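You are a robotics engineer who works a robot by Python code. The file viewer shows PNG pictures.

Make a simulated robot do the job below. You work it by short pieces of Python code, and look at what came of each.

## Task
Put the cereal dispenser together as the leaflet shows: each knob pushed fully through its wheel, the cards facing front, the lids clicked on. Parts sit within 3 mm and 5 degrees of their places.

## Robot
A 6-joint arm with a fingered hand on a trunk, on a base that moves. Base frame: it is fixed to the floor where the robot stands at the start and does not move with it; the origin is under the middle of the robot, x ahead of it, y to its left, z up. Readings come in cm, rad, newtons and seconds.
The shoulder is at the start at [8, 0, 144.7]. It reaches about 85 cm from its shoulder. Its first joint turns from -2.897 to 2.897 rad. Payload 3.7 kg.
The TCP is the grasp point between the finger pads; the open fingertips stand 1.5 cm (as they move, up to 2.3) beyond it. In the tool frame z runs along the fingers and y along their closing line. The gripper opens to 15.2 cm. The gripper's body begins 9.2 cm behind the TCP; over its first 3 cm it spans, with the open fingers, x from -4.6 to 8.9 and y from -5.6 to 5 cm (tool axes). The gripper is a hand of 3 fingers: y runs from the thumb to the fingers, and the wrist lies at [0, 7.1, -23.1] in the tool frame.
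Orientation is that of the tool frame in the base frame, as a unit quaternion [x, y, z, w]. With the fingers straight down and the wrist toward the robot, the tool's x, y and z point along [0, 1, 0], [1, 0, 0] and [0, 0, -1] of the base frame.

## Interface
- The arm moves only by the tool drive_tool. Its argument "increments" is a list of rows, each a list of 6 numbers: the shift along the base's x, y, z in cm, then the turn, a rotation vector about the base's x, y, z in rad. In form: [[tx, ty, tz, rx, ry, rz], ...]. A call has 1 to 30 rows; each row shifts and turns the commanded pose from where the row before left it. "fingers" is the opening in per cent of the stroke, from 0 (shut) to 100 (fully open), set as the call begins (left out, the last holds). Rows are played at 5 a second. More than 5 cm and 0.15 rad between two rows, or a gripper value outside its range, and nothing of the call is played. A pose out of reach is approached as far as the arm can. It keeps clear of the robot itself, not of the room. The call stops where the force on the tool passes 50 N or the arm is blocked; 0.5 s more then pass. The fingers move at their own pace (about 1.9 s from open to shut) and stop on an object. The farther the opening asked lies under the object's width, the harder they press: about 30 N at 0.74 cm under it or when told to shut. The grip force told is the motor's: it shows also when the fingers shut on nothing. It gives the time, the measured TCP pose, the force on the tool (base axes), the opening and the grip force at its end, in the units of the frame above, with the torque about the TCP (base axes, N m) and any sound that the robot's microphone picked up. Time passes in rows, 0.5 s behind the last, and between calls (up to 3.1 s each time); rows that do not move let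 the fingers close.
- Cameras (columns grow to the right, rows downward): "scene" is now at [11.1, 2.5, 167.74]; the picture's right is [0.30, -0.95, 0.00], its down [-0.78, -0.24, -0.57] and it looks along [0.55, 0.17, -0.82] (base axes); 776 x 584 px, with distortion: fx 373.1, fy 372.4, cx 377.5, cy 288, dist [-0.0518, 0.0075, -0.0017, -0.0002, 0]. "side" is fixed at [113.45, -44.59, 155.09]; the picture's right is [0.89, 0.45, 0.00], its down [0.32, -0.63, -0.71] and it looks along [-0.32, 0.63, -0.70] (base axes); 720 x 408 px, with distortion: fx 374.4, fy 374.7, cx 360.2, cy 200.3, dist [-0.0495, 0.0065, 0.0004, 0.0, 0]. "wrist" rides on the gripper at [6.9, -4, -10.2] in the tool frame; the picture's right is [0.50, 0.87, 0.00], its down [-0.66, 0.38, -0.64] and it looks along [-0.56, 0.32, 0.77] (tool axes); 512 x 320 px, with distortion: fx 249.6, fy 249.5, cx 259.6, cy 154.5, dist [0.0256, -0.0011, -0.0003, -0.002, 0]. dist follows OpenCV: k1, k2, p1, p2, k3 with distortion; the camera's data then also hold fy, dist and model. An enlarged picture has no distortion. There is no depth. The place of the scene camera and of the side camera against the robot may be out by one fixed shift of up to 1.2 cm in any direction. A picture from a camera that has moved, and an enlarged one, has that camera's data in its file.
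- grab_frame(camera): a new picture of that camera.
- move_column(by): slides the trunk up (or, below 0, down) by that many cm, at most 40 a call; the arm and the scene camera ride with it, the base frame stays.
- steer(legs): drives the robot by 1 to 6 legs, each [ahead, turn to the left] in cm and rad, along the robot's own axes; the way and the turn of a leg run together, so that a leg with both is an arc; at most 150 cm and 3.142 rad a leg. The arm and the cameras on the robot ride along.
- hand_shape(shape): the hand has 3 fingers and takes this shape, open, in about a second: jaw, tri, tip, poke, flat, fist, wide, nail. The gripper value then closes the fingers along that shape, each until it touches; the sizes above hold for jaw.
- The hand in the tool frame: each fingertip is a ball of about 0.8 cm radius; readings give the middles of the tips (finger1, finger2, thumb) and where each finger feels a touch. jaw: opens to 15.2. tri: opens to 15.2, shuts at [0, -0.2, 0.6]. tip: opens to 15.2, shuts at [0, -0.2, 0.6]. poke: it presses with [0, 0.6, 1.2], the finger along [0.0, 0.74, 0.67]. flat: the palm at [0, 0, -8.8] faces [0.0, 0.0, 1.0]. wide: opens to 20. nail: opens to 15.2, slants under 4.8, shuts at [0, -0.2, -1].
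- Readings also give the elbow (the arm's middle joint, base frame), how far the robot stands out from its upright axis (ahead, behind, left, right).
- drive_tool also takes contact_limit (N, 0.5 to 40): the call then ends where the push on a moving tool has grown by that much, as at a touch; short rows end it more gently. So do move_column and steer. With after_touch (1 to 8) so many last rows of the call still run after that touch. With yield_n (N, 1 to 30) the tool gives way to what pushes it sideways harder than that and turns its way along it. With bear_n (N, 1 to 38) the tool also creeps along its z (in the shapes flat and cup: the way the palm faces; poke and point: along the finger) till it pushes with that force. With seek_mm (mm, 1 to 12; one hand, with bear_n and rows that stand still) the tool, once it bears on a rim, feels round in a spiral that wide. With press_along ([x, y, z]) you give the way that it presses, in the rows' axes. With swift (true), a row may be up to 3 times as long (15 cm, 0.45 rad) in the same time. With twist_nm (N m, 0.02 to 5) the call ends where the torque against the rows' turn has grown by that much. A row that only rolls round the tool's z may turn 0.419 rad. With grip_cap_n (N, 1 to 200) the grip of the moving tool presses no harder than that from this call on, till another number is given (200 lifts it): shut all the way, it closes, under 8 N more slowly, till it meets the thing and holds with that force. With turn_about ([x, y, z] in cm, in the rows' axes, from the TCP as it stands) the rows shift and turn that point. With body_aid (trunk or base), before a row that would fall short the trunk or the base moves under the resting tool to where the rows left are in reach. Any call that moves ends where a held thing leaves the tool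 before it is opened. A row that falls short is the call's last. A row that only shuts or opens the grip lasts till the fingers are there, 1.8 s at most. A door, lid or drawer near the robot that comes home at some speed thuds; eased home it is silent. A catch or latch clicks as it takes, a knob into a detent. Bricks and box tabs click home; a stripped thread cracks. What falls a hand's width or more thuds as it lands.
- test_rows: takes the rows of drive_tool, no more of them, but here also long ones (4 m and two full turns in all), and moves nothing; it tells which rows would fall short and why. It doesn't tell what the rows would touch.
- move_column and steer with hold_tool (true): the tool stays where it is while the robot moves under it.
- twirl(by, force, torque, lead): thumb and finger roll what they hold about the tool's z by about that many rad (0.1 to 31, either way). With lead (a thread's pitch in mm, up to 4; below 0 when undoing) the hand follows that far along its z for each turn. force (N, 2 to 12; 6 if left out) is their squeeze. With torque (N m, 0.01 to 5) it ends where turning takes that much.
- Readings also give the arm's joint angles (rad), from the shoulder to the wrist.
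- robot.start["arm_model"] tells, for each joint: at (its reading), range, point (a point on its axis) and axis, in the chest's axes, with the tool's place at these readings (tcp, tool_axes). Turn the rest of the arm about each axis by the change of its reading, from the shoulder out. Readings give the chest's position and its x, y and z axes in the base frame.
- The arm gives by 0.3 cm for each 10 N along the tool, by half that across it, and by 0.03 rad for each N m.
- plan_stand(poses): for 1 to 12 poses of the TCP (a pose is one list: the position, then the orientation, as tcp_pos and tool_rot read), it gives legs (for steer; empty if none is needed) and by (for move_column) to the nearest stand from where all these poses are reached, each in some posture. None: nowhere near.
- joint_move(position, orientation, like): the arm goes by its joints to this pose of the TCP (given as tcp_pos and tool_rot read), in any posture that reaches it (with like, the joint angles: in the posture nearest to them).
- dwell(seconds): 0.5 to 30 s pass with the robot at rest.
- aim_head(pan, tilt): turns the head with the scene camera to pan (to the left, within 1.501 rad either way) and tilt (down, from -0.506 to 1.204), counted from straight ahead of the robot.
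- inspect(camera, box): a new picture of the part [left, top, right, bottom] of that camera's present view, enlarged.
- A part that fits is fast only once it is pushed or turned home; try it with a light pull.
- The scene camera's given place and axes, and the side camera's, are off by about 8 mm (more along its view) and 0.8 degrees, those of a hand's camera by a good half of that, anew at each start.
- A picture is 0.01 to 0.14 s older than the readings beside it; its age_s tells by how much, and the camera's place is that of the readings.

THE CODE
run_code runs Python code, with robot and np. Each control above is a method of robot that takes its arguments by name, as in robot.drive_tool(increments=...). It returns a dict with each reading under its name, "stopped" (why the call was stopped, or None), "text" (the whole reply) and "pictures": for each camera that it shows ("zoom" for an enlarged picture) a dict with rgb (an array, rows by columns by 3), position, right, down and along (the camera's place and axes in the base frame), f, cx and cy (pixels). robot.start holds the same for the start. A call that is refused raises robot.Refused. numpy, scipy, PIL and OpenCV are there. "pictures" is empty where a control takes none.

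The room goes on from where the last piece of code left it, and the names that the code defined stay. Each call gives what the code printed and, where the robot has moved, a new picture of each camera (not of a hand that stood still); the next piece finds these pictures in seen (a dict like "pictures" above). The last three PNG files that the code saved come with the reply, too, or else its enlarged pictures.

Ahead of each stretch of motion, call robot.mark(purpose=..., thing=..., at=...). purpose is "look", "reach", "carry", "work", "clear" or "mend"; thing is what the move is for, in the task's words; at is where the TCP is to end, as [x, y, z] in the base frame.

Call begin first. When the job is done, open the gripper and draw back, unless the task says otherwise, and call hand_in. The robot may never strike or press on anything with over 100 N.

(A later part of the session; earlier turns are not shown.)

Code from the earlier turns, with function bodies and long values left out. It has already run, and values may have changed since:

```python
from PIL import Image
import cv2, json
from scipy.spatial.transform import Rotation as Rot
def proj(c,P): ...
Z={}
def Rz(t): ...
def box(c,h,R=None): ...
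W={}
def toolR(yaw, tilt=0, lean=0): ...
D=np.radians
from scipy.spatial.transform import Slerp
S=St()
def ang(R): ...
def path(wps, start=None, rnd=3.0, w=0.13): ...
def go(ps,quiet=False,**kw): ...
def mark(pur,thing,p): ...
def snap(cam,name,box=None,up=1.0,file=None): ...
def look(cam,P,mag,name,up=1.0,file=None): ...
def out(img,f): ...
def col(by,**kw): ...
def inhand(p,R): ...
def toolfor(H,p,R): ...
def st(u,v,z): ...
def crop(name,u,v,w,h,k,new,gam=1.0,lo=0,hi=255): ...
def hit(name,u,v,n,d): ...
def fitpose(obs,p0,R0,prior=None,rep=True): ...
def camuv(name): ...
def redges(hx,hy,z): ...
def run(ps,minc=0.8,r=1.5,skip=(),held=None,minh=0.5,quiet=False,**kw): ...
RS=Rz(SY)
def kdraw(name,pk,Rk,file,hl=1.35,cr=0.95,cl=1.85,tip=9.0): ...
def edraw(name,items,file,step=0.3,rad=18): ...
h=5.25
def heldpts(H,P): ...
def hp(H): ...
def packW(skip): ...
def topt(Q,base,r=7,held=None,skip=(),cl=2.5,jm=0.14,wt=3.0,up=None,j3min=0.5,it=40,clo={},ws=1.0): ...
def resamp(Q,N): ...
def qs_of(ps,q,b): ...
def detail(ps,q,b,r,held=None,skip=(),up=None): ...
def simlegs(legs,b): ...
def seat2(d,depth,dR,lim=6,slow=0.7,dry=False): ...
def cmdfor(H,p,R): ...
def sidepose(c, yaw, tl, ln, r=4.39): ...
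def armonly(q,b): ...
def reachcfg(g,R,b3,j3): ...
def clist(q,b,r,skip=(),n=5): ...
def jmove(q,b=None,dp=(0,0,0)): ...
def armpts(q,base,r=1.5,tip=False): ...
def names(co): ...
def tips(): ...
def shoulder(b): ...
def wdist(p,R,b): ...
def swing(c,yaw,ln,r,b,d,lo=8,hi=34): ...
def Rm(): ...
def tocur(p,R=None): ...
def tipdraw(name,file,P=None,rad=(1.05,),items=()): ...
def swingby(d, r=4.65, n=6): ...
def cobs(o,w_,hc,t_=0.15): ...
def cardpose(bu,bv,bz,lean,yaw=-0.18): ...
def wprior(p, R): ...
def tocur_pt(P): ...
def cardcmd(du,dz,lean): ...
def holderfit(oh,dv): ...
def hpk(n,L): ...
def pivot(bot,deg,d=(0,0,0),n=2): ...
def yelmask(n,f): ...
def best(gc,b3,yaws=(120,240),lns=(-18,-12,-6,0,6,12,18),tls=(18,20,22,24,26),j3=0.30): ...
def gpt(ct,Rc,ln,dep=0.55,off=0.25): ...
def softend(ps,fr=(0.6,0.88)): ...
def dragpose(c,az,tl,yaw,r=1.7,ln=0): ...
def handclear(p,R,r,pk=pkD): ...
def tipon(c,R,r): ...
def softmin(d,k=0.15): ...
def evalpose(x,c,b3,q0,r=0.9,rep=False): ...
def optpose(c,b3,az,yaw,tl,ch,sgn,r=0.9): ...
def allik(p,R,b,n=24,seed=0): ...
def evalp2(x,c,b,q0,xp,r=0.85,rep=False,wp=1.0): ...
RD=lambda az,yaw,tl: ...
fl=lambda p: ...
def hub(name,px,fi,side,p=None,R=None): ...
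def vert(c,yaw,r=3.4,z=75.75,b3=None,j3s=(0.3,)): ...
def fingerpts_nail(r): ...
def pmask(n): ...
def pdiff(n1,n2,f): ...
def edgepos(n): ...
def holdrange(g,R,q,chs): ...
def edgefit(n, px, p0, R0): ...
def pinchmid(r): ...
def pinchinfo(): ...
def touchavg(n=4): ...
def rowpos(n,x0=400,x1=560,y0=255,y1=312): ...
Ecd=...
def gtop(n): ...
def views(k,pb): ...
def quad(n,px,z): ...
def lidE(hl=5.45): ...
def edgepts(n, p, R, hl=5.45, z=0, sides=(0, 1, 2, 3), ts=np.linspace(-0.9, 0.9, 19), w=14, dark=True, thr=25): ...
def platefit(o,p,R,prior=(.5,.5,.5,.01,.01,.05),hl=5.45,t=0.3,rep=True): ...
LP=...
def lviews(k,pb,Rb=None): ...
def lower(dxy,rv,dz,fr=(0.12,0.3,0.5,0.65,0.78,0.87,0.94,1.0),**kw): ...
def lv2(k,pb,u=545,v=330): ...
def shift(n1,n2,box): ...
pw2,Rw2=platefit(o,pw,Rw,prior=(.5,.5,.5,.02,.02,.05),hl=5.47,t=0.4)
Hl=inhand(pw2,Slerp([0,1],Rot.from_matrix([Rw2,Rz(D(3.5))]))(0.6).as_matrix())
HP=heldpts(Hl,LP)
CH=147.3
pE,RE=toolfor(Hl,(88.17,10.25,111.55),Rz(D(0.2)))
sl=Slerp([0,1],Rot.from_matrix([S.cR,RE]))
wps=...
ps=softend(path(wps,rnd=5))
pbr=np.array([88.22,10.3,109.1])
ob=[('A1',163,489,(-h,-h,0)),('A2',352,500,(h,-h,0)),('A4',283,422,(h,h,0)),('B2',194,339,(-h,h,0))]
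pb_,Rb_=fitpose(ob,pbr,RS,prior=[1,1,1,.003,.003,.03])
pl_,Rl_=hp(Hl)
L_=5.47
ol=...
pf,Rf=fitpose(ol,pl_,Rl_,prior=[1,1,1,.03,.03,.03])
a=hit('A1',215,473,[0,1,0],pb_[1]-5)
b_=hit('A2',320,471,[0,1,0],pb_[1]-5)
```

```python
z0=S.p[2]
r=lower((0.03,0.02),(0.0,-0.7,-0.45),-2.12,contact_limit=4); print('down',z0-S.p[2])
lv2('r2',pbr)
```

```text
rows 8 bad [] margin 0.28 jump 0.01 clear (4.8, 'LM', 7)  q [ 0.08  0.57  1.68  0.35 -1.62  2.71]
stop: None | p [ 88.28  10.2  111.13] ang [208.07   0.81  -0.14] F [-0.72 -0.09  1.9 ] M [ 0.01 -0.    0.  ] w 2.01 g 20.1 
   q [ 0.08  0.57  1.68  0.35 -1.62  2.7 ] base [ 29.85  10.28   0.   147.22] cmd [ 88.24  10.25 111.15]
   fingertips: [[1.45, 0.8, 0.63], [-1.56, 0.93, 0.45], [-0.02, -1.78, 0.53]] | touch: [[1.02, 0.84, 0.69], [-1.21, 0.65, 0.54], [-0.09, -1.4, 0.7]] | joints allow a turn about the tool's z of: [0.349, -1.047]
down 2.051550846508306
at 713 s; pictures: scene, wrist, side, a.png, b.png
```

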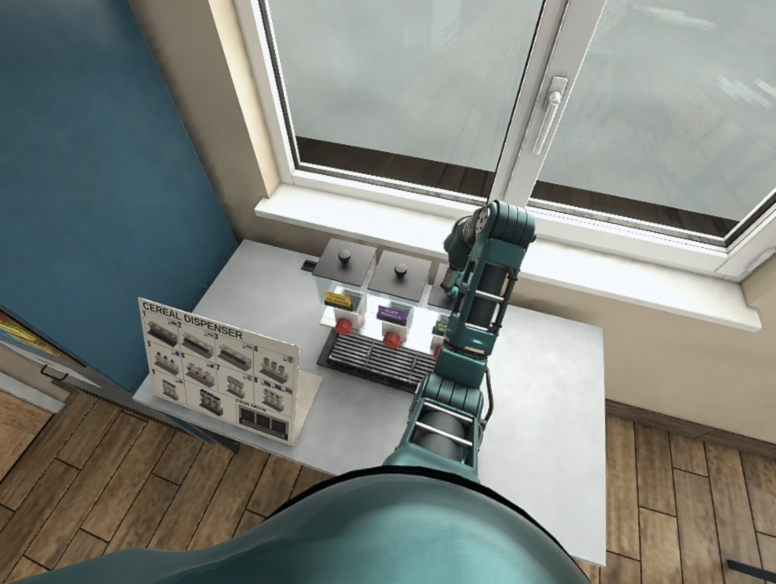

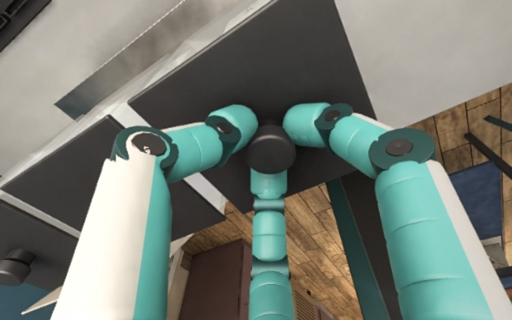

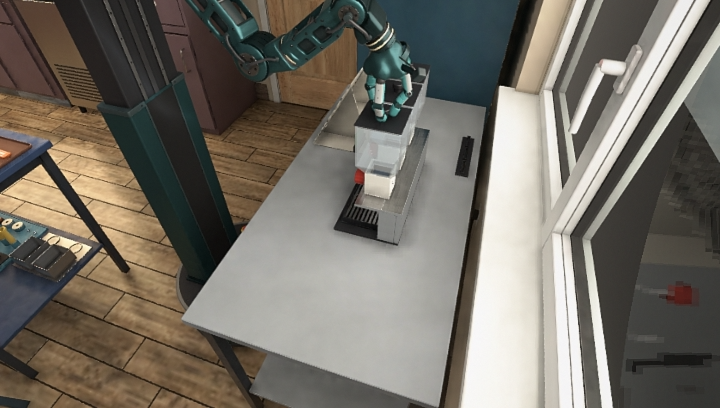

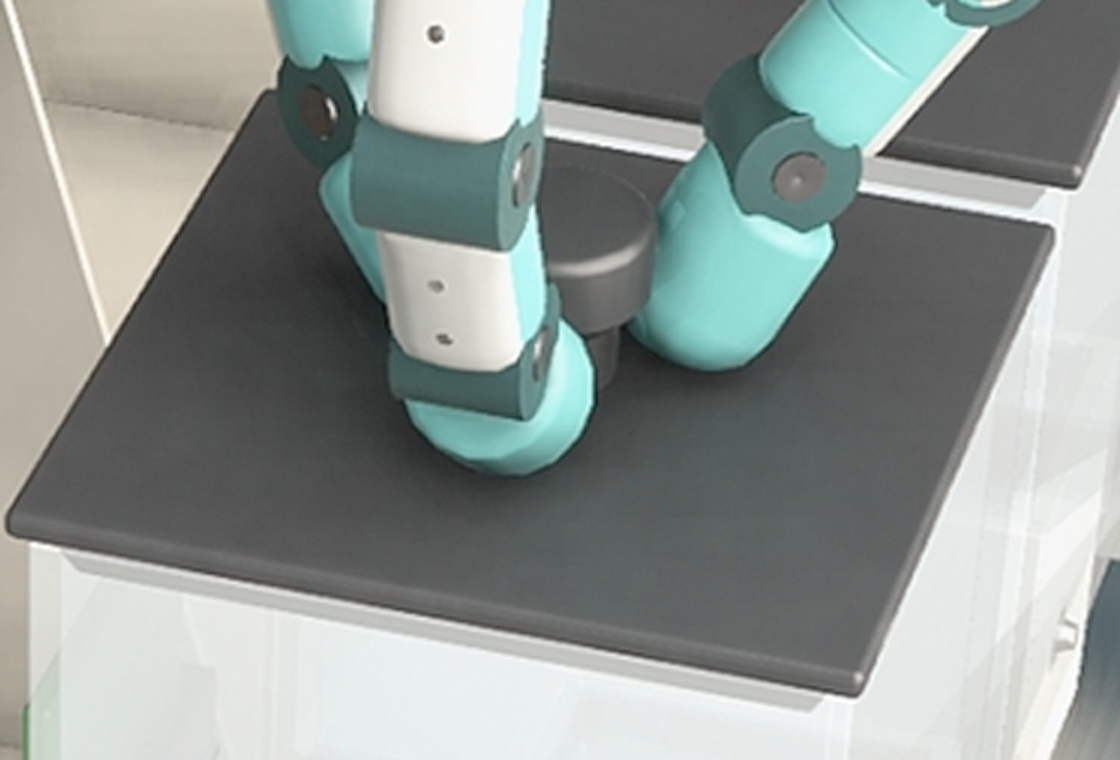

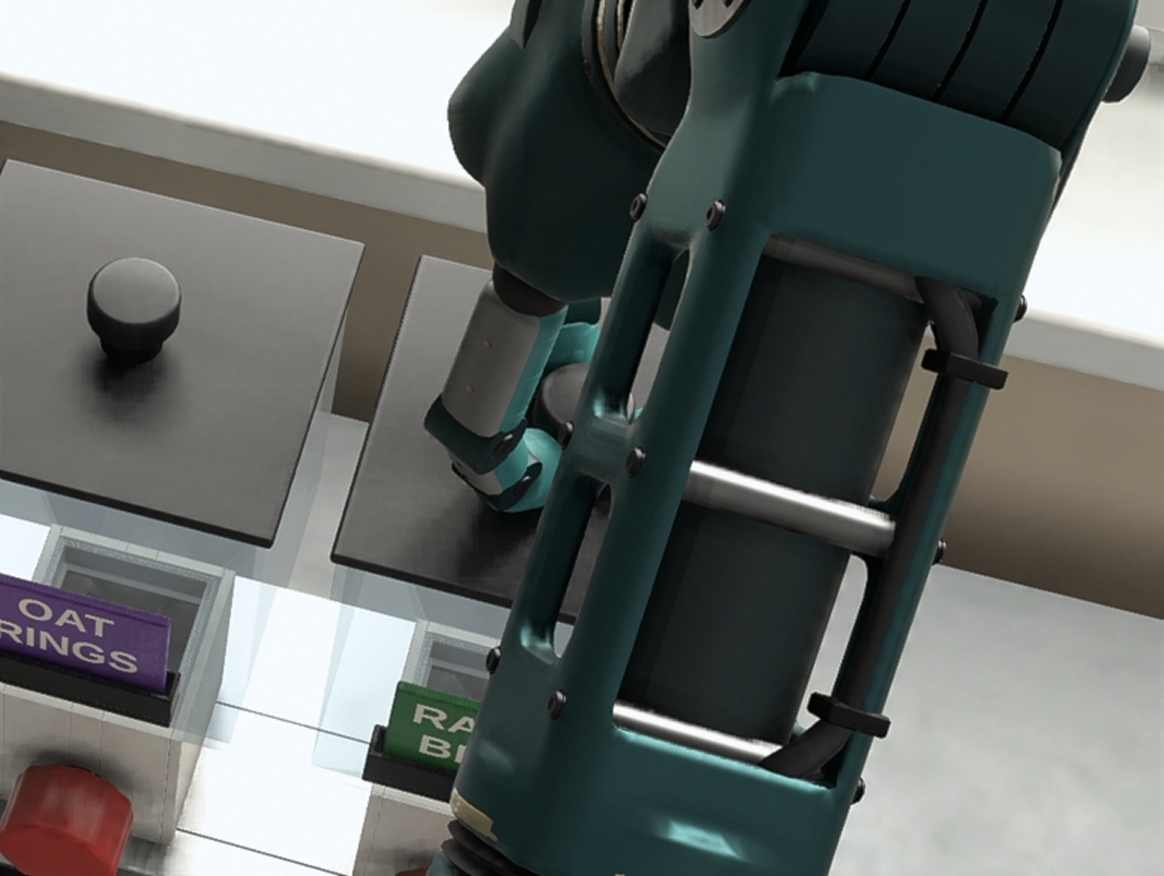

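```python
mark('work','lid',S.p+[0,0,-0.2])
p0=S.cp.copy(); R0=S.cR.copy(); z1=S.p[2]
r=go([(p0+[0,0,-0.12*i],R0) for i in range(1,9)],contact_limit=19); print('down',z1-S.p[2])
look('side',pbr+[0,0,1],6,'sr3',up=1.5)
if 'snap' in r['text']:
    r=go([(np.r_[p0[:2],z],R0) for z in (110.55,110.85,111.05,111.18,111.28,111.28,111.28)])
    lv2('r4',pbr); print('lid at press',shift('sr2','sr3',(650,450,740,500)),'lid at pull',shift('sr3','sr4',(650,450,740,500)))
else: lv2('r3',pbr)
```

```text
stop: None | p [ 88.32  10.23 110.96] ang [208.03   1.14  -0.21] F [ 0.53 -0.49 16.3 ] M [-0.04  0.13  0.01] w 2.03 g 19.9 
   q [ 0.08  0.57  1.67  0.35 -1.6   2.7 ] base [ 29.82  10.29   0.   147.26] cmd [ 88.24  10.25 110.19]
   fingertips: [[1.5, 0.88, 0.51], [-1.56, 0.93, 0.45], [-0.02, -1.78, 0.53]] | touch: [[1.2, 0.89, 0.76], [-1.28, 0.8, 0.69], [-0.05, -1.48, 0.7]] | joints allow a turn about the tool's z of: [0.349, -1.047] | heard: snap
down 0.16482671385182357
stop: None | p [ 88.26  10.28 111.16] ang [208.07   0.74  -0.17] F [ 0.51  0.02 -3.5 ] M [0.01 0.03 0.  ] w 2.0 g 20.3 
   q [ 0.08  0.57  1.68  0.35 -1.62  2.71] base [ 29.83  10.29   0.   147.26] cmd [ 88.24  10.25 111.28]
   mean force: [-0.03, -0.1, -3.46] | fingertips: [[1.44, 0.84, 0.55], [-1.56, 0.93, 0.45], [-0.02, -1.78, 0.53]] | touch: [[0.99, 0.77, 0.56], [-1.18, 0.69, 0.48], [-0.07, -1.46, 0.75]] | joints allow a turn about the tool's z of: [0.349, -1.047]
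lid at press [1.8 3.1] lid at pull [ 1.1 -1.3]
at 717 s; pictures: scene, wrist, side, a.png, b.png
```

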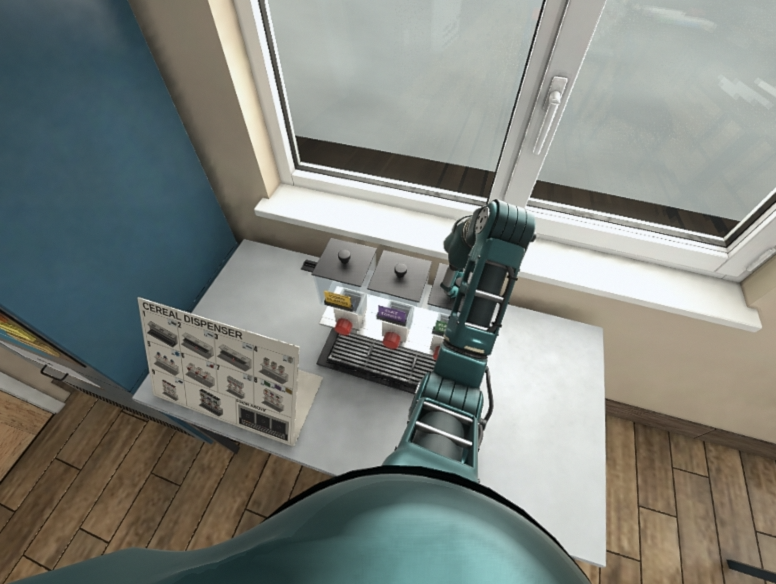

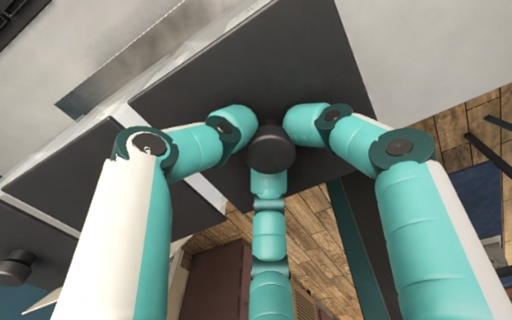

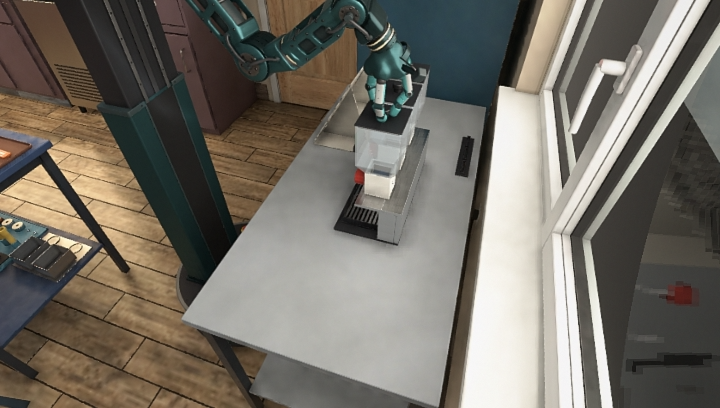

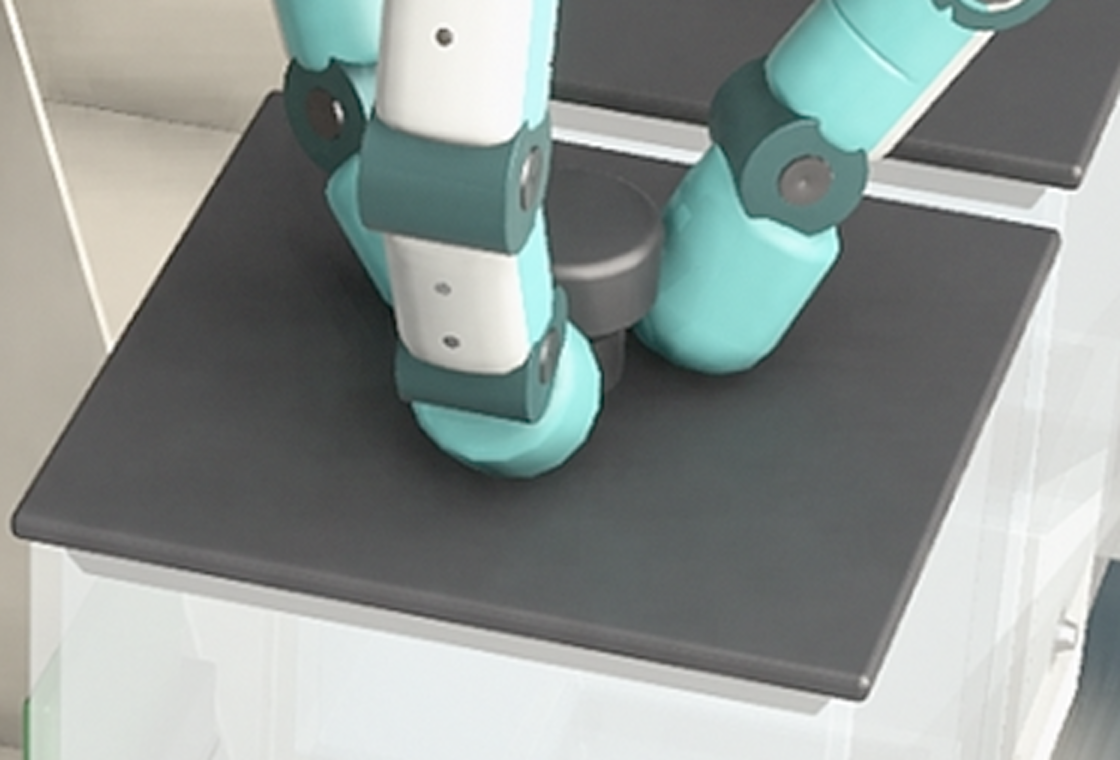

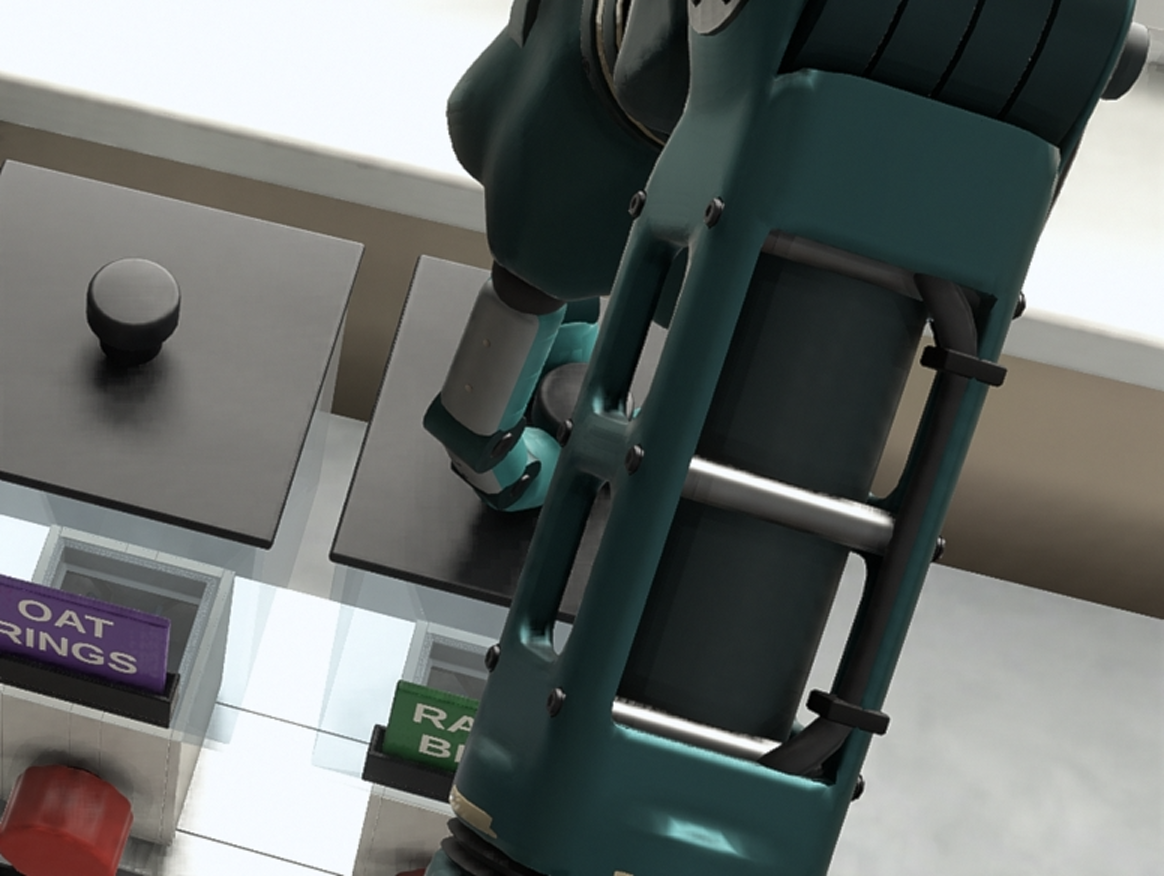

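```python
W['LR']=box((88.28,10.33,109.3),(5.5,5.5,0.22)); W['LRk']=box((88.28,10.33,110.7),(1.3,1.3,1.2))
pF=np.array([78.,-16.,114.]); RF=toolR(D(190),0,0)
mark('clear','lid',pF)
p0=S.cp.copy()
r=go([(np.r_[p0[:2],111.15],S.cR),(np.r_[p0[:2],111.12],S.cR)],quiet=True)
r=go([(S.cp,S.cR)]*2,fingers=30,grip_cap_n=200)
ps=softend(path([(np.r_[S.cp[:2],115.6],S.cR,1.8),(pF,RF,4.0)],rnd=3))
r=run(ps,minc=0.0,r=3.1)
snap('scene','fin1',[300,225,505,405],1.2,file='a.png')
look('side',(86,20,97),2.6,'fin2',up=1.5,file='b.png')
```

```text
stop: None | p [ 88.19  10.24 111.14] ang [208.04   0.64  -0.08] F [ 0.   -0.61  2.4 ] M [ 0.05  0.07 -0.06] w 4.91 g 0.0 
   q [ 0.08  0.57  1.67  0.35 -1.62  2.71] base [ 29.83  10.29   0.   147.3 ] cmd [ 88.24  10.25 111.12]
   mean force: [-0.02, 0.14, 0.96] | fingertips: [[2.82, 1.6, 0.56], [-3.03, 1.73, 0.63], [0.01, -3.14, 0.64]] | touch: [-, [-2.77, 2.01, 1.46], -] | joints allow a turn about the tool's z of: [0.349, -1.047]
 rows 13 bad [] margin 0.18 jump 0.09 clear (0.43, 'LRk', 0)  q [ 0.7   0.6   1.75  0.53 -1.82  2.55]
stop: None | p [ 78.03 -16.07 113.92] ang [189.73  -0.04  -0.11] F [-0.22  1.15  0.7 ] M [-0.01  0.02  0.  ] w 4.53 g 0.1 
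   q [ 0.69  0.6   1.75  0.53 -1.82  2.55] base [ 29.83  10.28   0.   147.3 ] cmd [ 78. -16. 114.]
   fingertips: [[2.72, 1.61, 0.81], [-2.71, 1.6, 0.58], [0.01, -3.14, 0.64]] | joints allow a turn about the tool's z of: [0.524, -0.524]
at 723 s; pictures: scene, wrist, side, a.png, b.png
```

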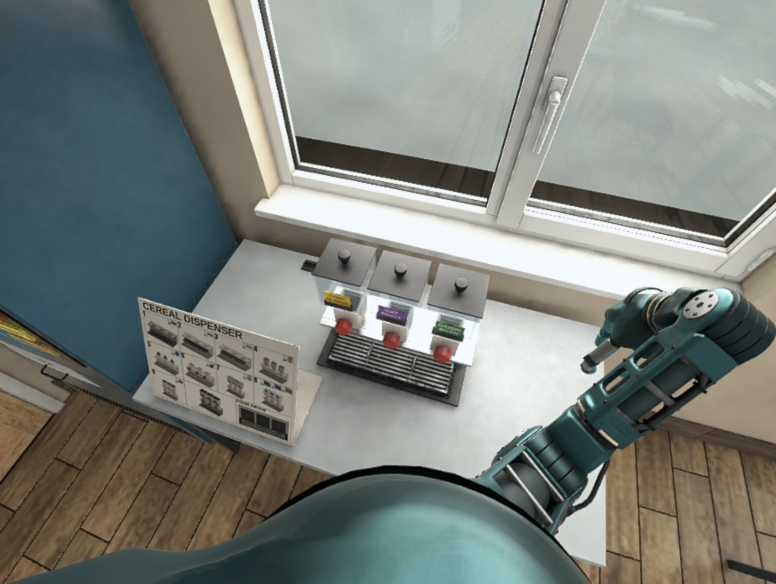

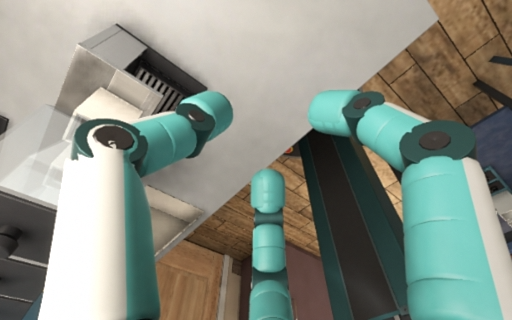

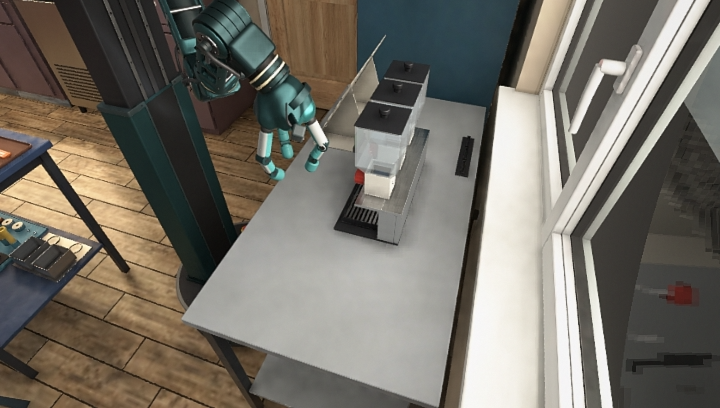

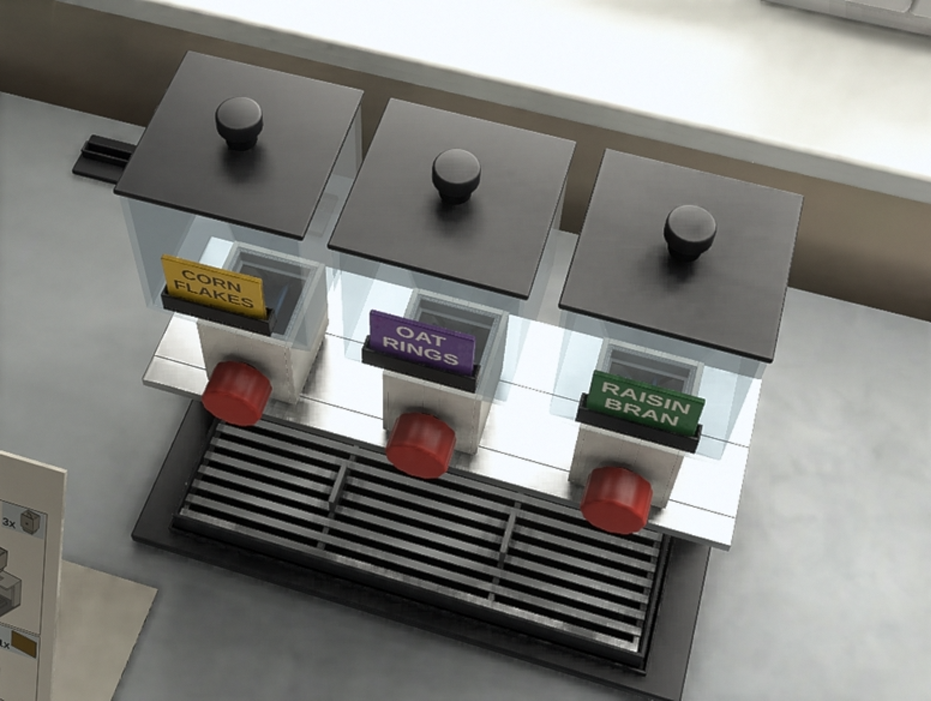

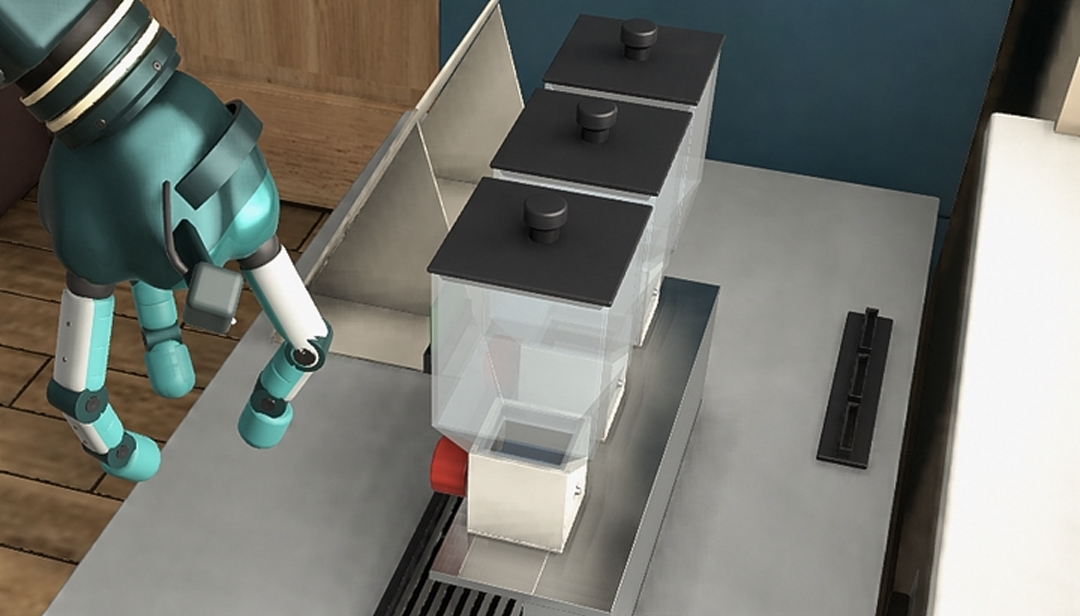

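```python
ims=[]
for k,dv in (('l',12.5),('m',0),('r',-12.5)):
    look('side',st(-1.0,dv,90.03),6,'ks'+k,up=1.5); kdraw('ks'+k,st(-5.1,dv,90.03),RS,'t.png'); ims.append(np.array(Image.open('t.png'))[120:500,300:800])
import os; os.remove('t.png')
out(np.vstack([np.hstack(ims[:2]),np.hstack([ims[2],np.zeros_like(ims[2])])]),'a.png')
ims=[]
for k,dv in (('l',12.5),('m',0),('r',-12.5)):
    look('scene',st(-5.1,dv,90.03),6,'kc'+k,up=1.5); kdraw('kc'+k,st(-5.1,dv,90.03),RS,'t.png'); a=np.array(Image.open('t.png'))[260:600,410:750]
    kdraw('kf'+k,st(-5.1,dv,90.03),RS,'t.png'); b_=np.array(Image.open('t.png'))[260:600,410:750]; ims.append(np.vstack([a,b_]))
os.remove('t.png'); out(np.hstack(ims),'b.png')
print([k for k in Z if k.startswith('k') or k.startswith('fk')])
```

```text
['k1s', 'k2s', 'k3s', 'k3d', 'k12d', 'kfl', 'kfm', 'kfr', 'ksl', 'ksm', 'ksr', 'kcl', 'kcm', 'kcr']
at 723 s; pictures: a.png, b.png
```

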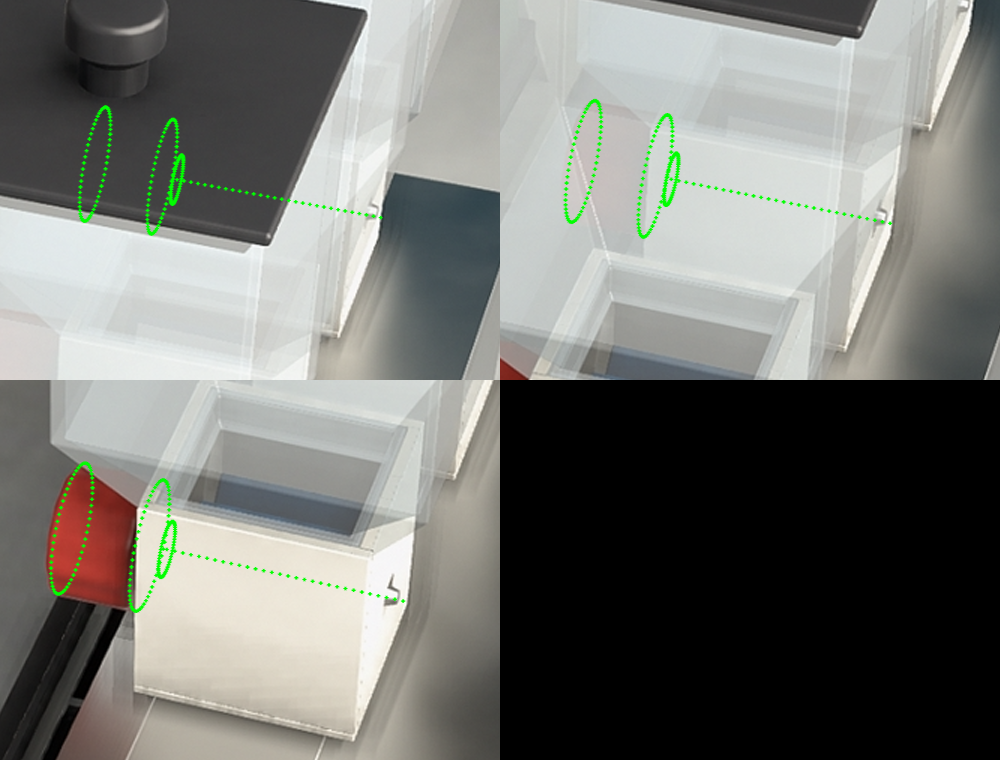

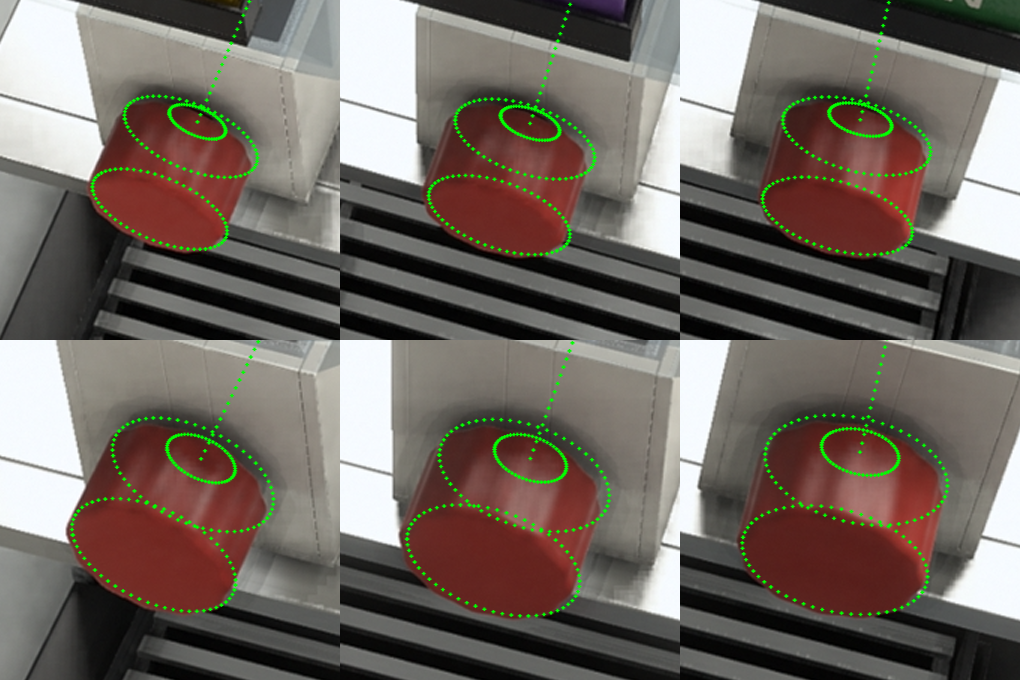

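```python
ims=[]
for k,dv in (('l',12.5),('m',0),('r',-12.5)):
    u_,v_=proj(camuv('ks'+k),st(3.4,dv,90.03))[0]; ims.append(crop('ks'+k,int(u_),int(v_),70,110,6,'tp'+k,gam=2.0))
out(np.hstack(ims),'a.png')
for n in ('k1s','k2s','k3s','k3d','k12d'): print(n,Z[n]['cam'],Z[n]['rgb'].shape)
out(crop('ksr',400,280,180,220,4,'krc',gam=0.7),'b.png')
```

```text
k1s scene (759, 1009, 3)
k2s scene (759, 1009, 3)
k3s scene (759, 1009, 3)
k3d side (616, 1080, 3)
k12d side (658, 1152, 3)
at 723 s; pictures: a.png, b.png
```

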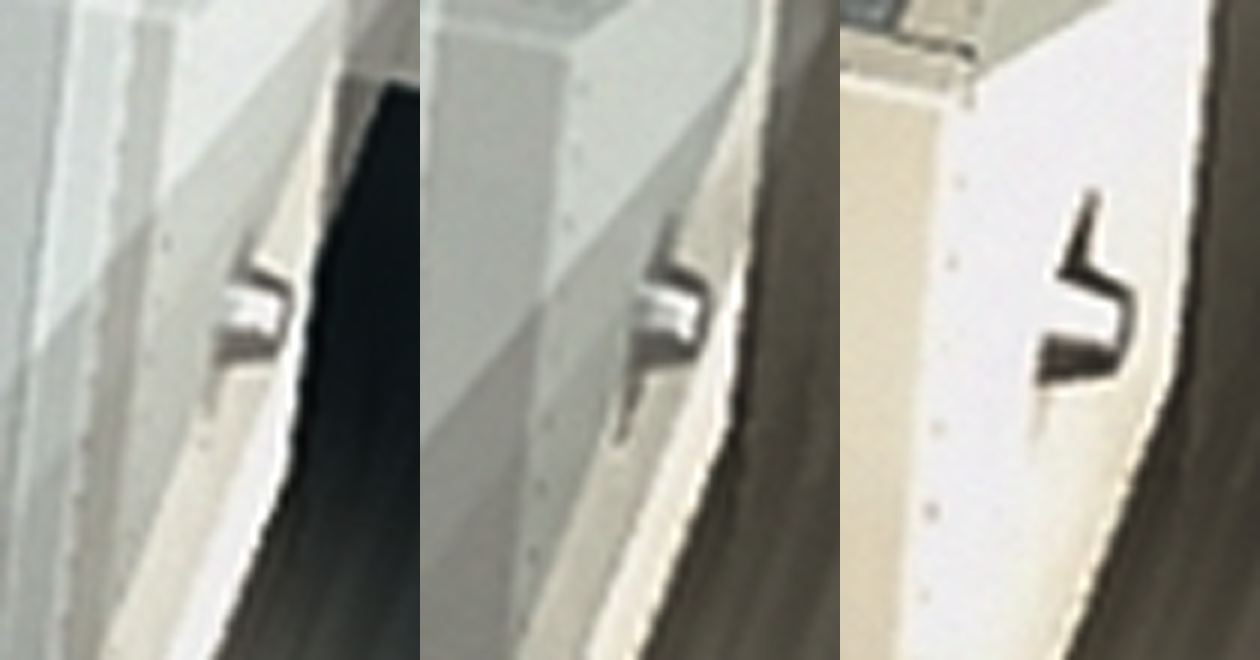

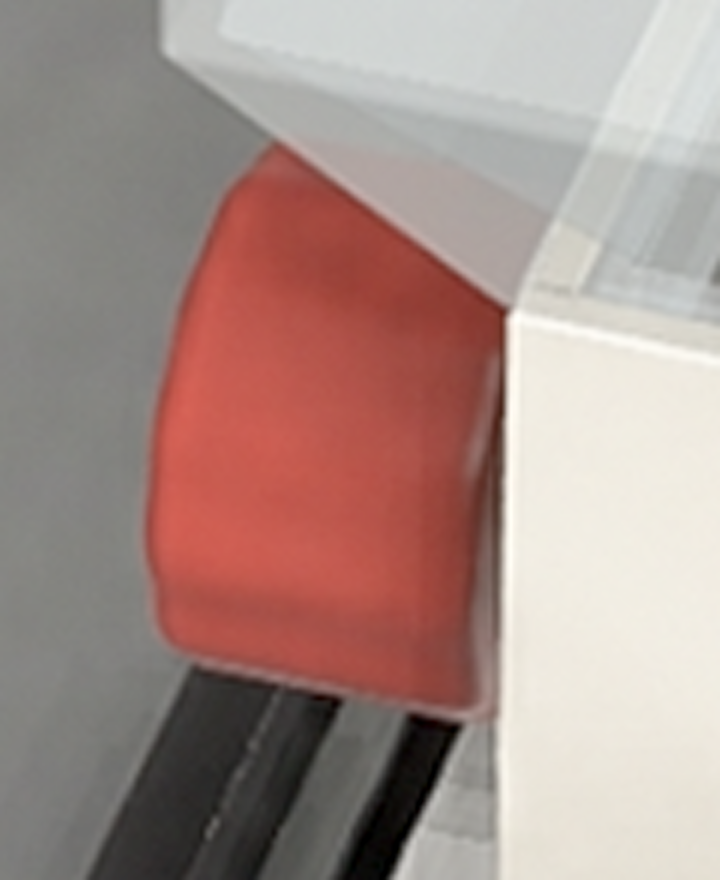

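```python
for k,dv,tip,root in (('l',12.5,(288,315),(222,305)),('m',0,(288,318),(218,308)),('r',-12.5,(292,325),(212,312))):
    v_=st(3.4,dv,0)[1]; a=hit('tp'+k,*tip,[0,1,0],v_); b_=hit('tp'+k,*root,[0,1,0],v_); print(k,'tip',a,'out %.2f'%(a[0]-b_[0]))
ims=[]
for n in ('k3d','k12d'):
    row=[]
    for dv in (12.5,0,-12.5):
        u_,v_=proj(camuv(n),st(3.4,dv,90.03))[0]; Hh,Ww=Z[n]['rgb'].shape[:2]; kk=6*Z['ksr']['f']/Z[n]['f']
        if 40<u_<Ww-40 and 60<v_<Hh-60:
            a=crop(n,int(u_),int(v_),int(420/kk),int(420/kk),kk,'t',gam=2.0); row.append(cv2.resize(a,(420,420)))
        else: row.append(np.zeros((420,420,3),np.uint8))
    ims.append(np.hstack(row))
out(np.vstack(ims),'a.png')
ims=[]
for k,dv in (('l',12.5),('m',0),('r',-12.5)):
    c_=st(-5.85,dv+0.12,104.75); look('scene',c_-[0,0,1.5],6,'cc'+k,up=1.5)
    it=[(Ecd,c_,RS,(255,0,0))]
    a=edraw('cc'+k,it,None,rad=12,step=0.4)[290:590,380:790]; b_=edraw('cf'+k,it,None,rad=12,step=0.4)[270:570,380:790]; ims.append(np.vstack([a,b_]))
out(np.hstack(ims),'b.png')
```

```text
l tip [92.05 35.21 90.25] out 0.38
m tip [92.01 22.71 90.25] out 0.38
r tip [91.98 10.21 90.19] out 0.40
at 723 s; pictures: a.png, b.png
```

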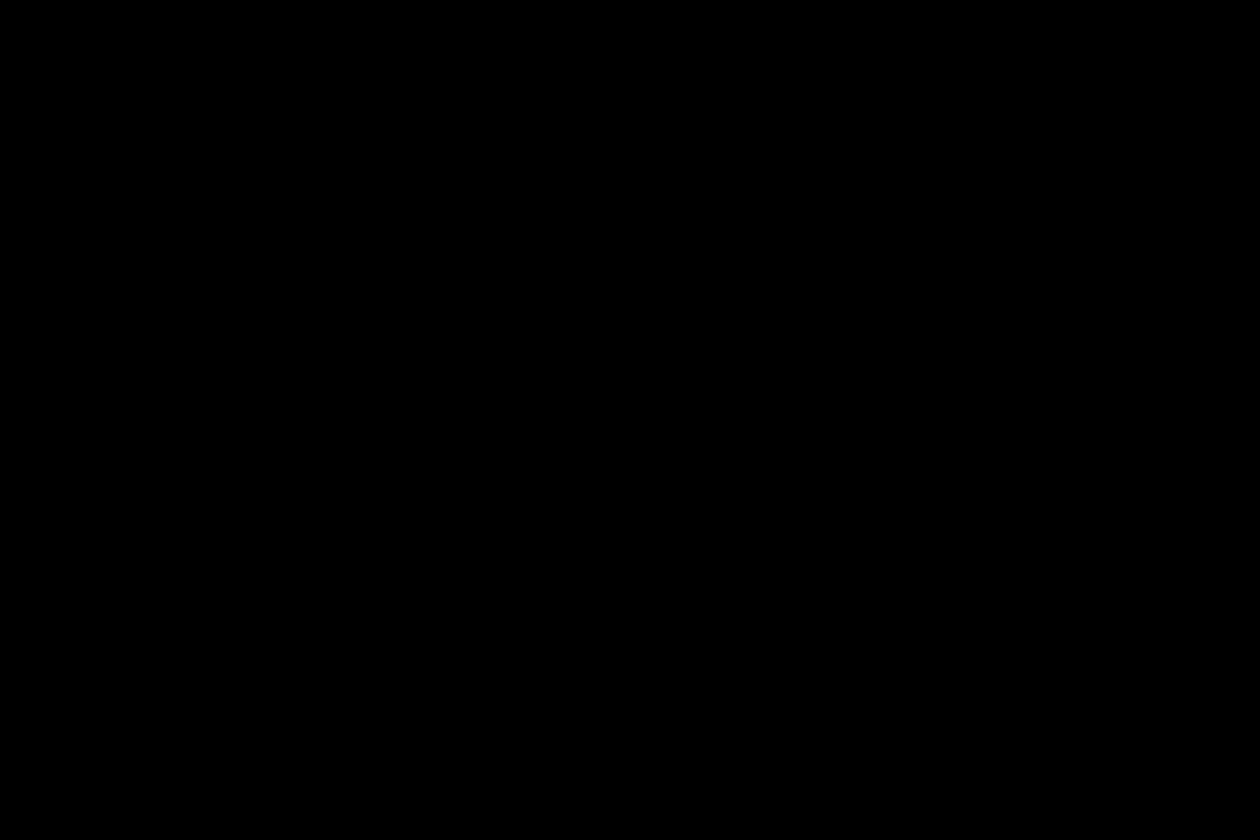

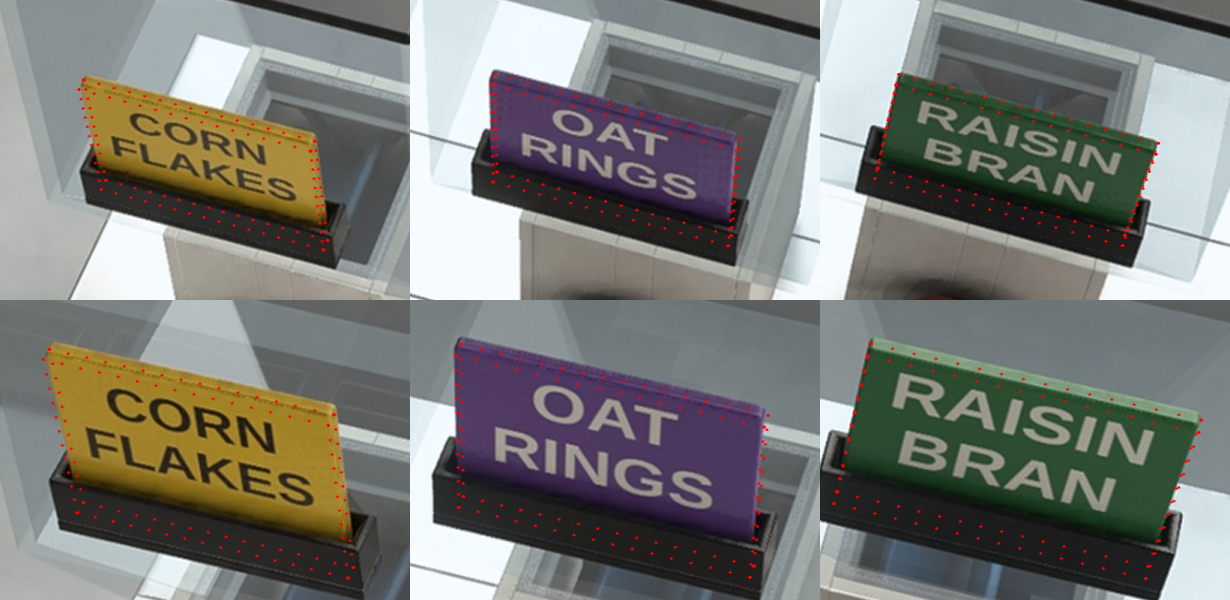

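```python
snap('scene','fin3',[312,322,472,412],1.3,file='a.png')
snap('scene','fin4',[185,375,305,450],1.3,file='b.png')
look('side',(84,9,76.5),5,'fin5',up=1.5); out(crop('fin5',540,308,1080,616,1,'t',gam=0.6),'c.png')
look('side',(88.3,22.8,109.5),4,'fin6',up=1.5)
for dv in (12.5,0,-12.5):
    p_=st(0.07,dv+0.12,109.53); o=edgepts('fin6',p_,RS,hl=5.47,w=6,thr=20); print(dv,len(o),np.round(np.median([np.linalg.norm(x[1]-x[1]) for x in o]),2) if o else None)
edraw('fin6',[(redges(5.47,5.47,0),st(0.07,dv+0.12,109.53),RS,(0,255,0)) for dv in (12.5,0,-12.5)],None,rad=10,step=0.6);
```

```text
12.5 11 0.0
0 54 0.0
-12.5 57 0.0
at 723 s; pictures: a.png, b.png, c.png
```

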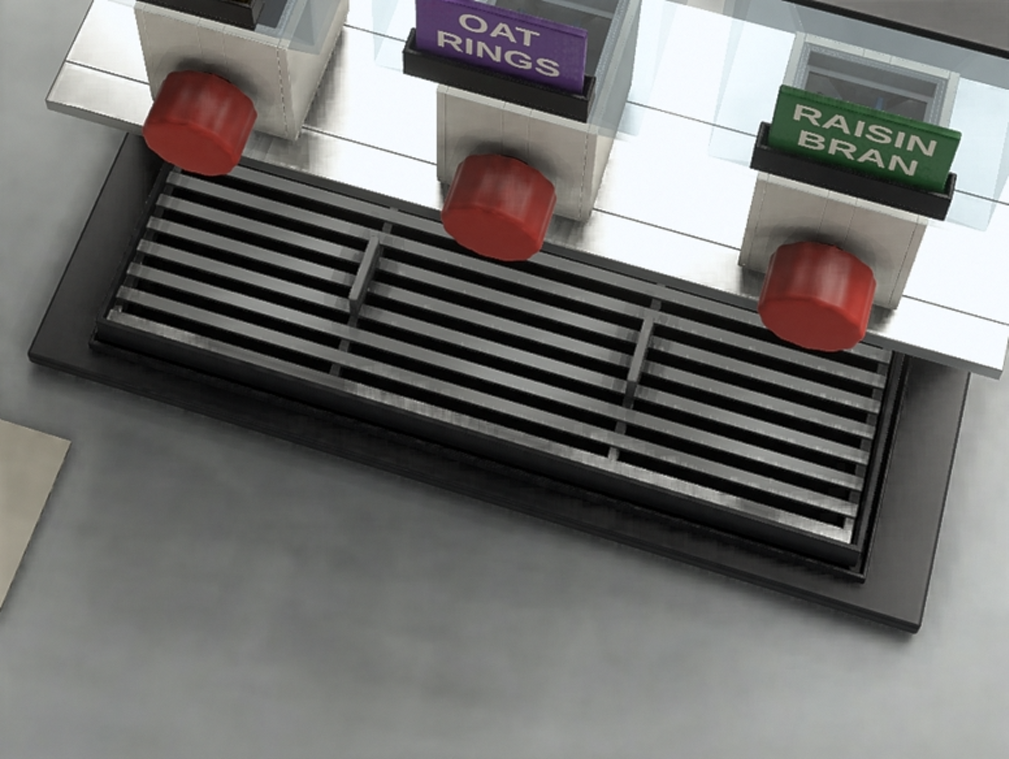

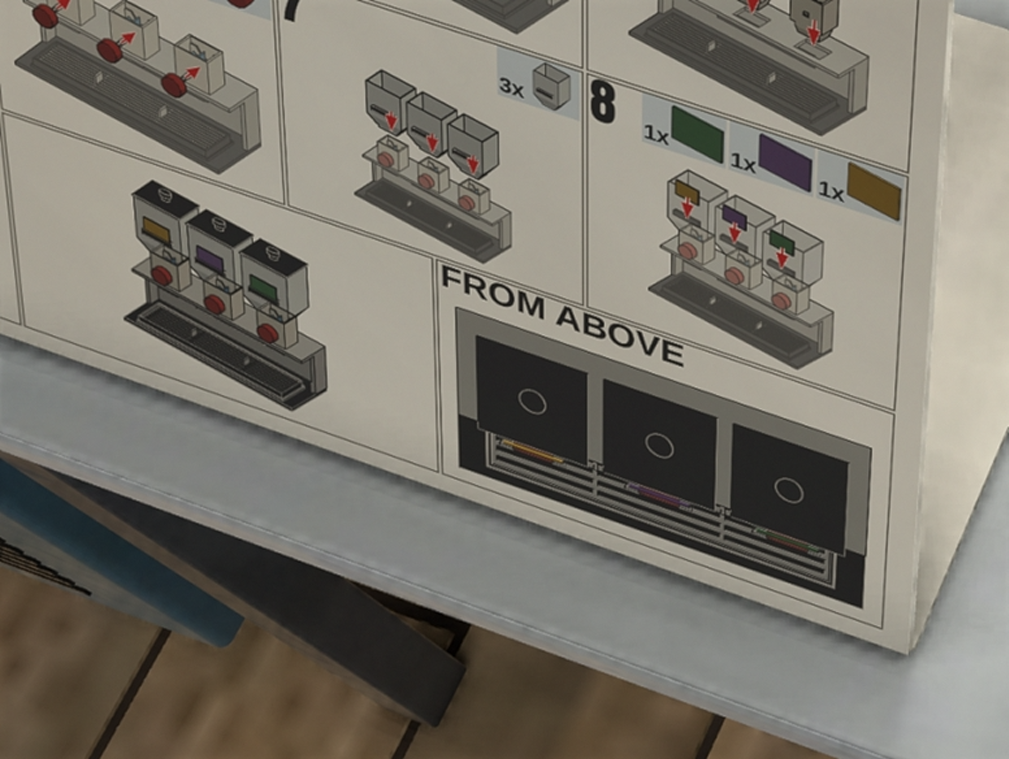

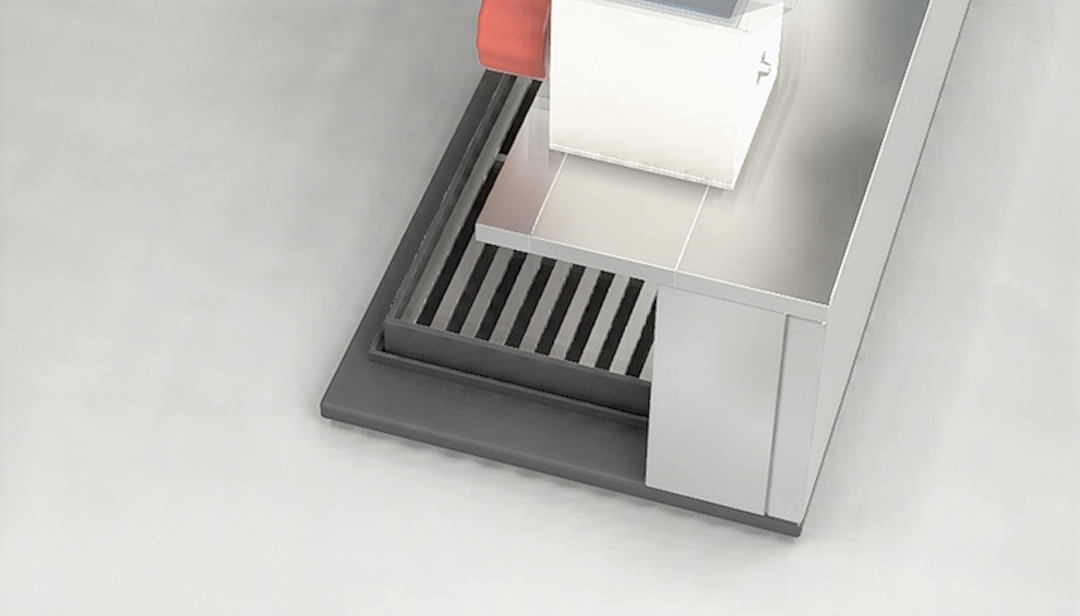

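```python
edraw('fin6',[(redges(5.47,5.47,0),st(0.07,dv+0.12,109.53),RS,(0,255,0)) for dv in (12.5,0,-12.5)],'a.png',rad=12,step=0.6)
snap('scene','fin7',[305,230,495,330],1.4); edraw('fin7',[(redges(5.47,5.47,0),st(0.07,dv+0.12,109.53),RS,(0,255,0)) for dv in (12.5,0,-12.5)],'b.png',rad=12,step=0.6);
```

```text
at 723 s; pictures: a.png, b.png
```

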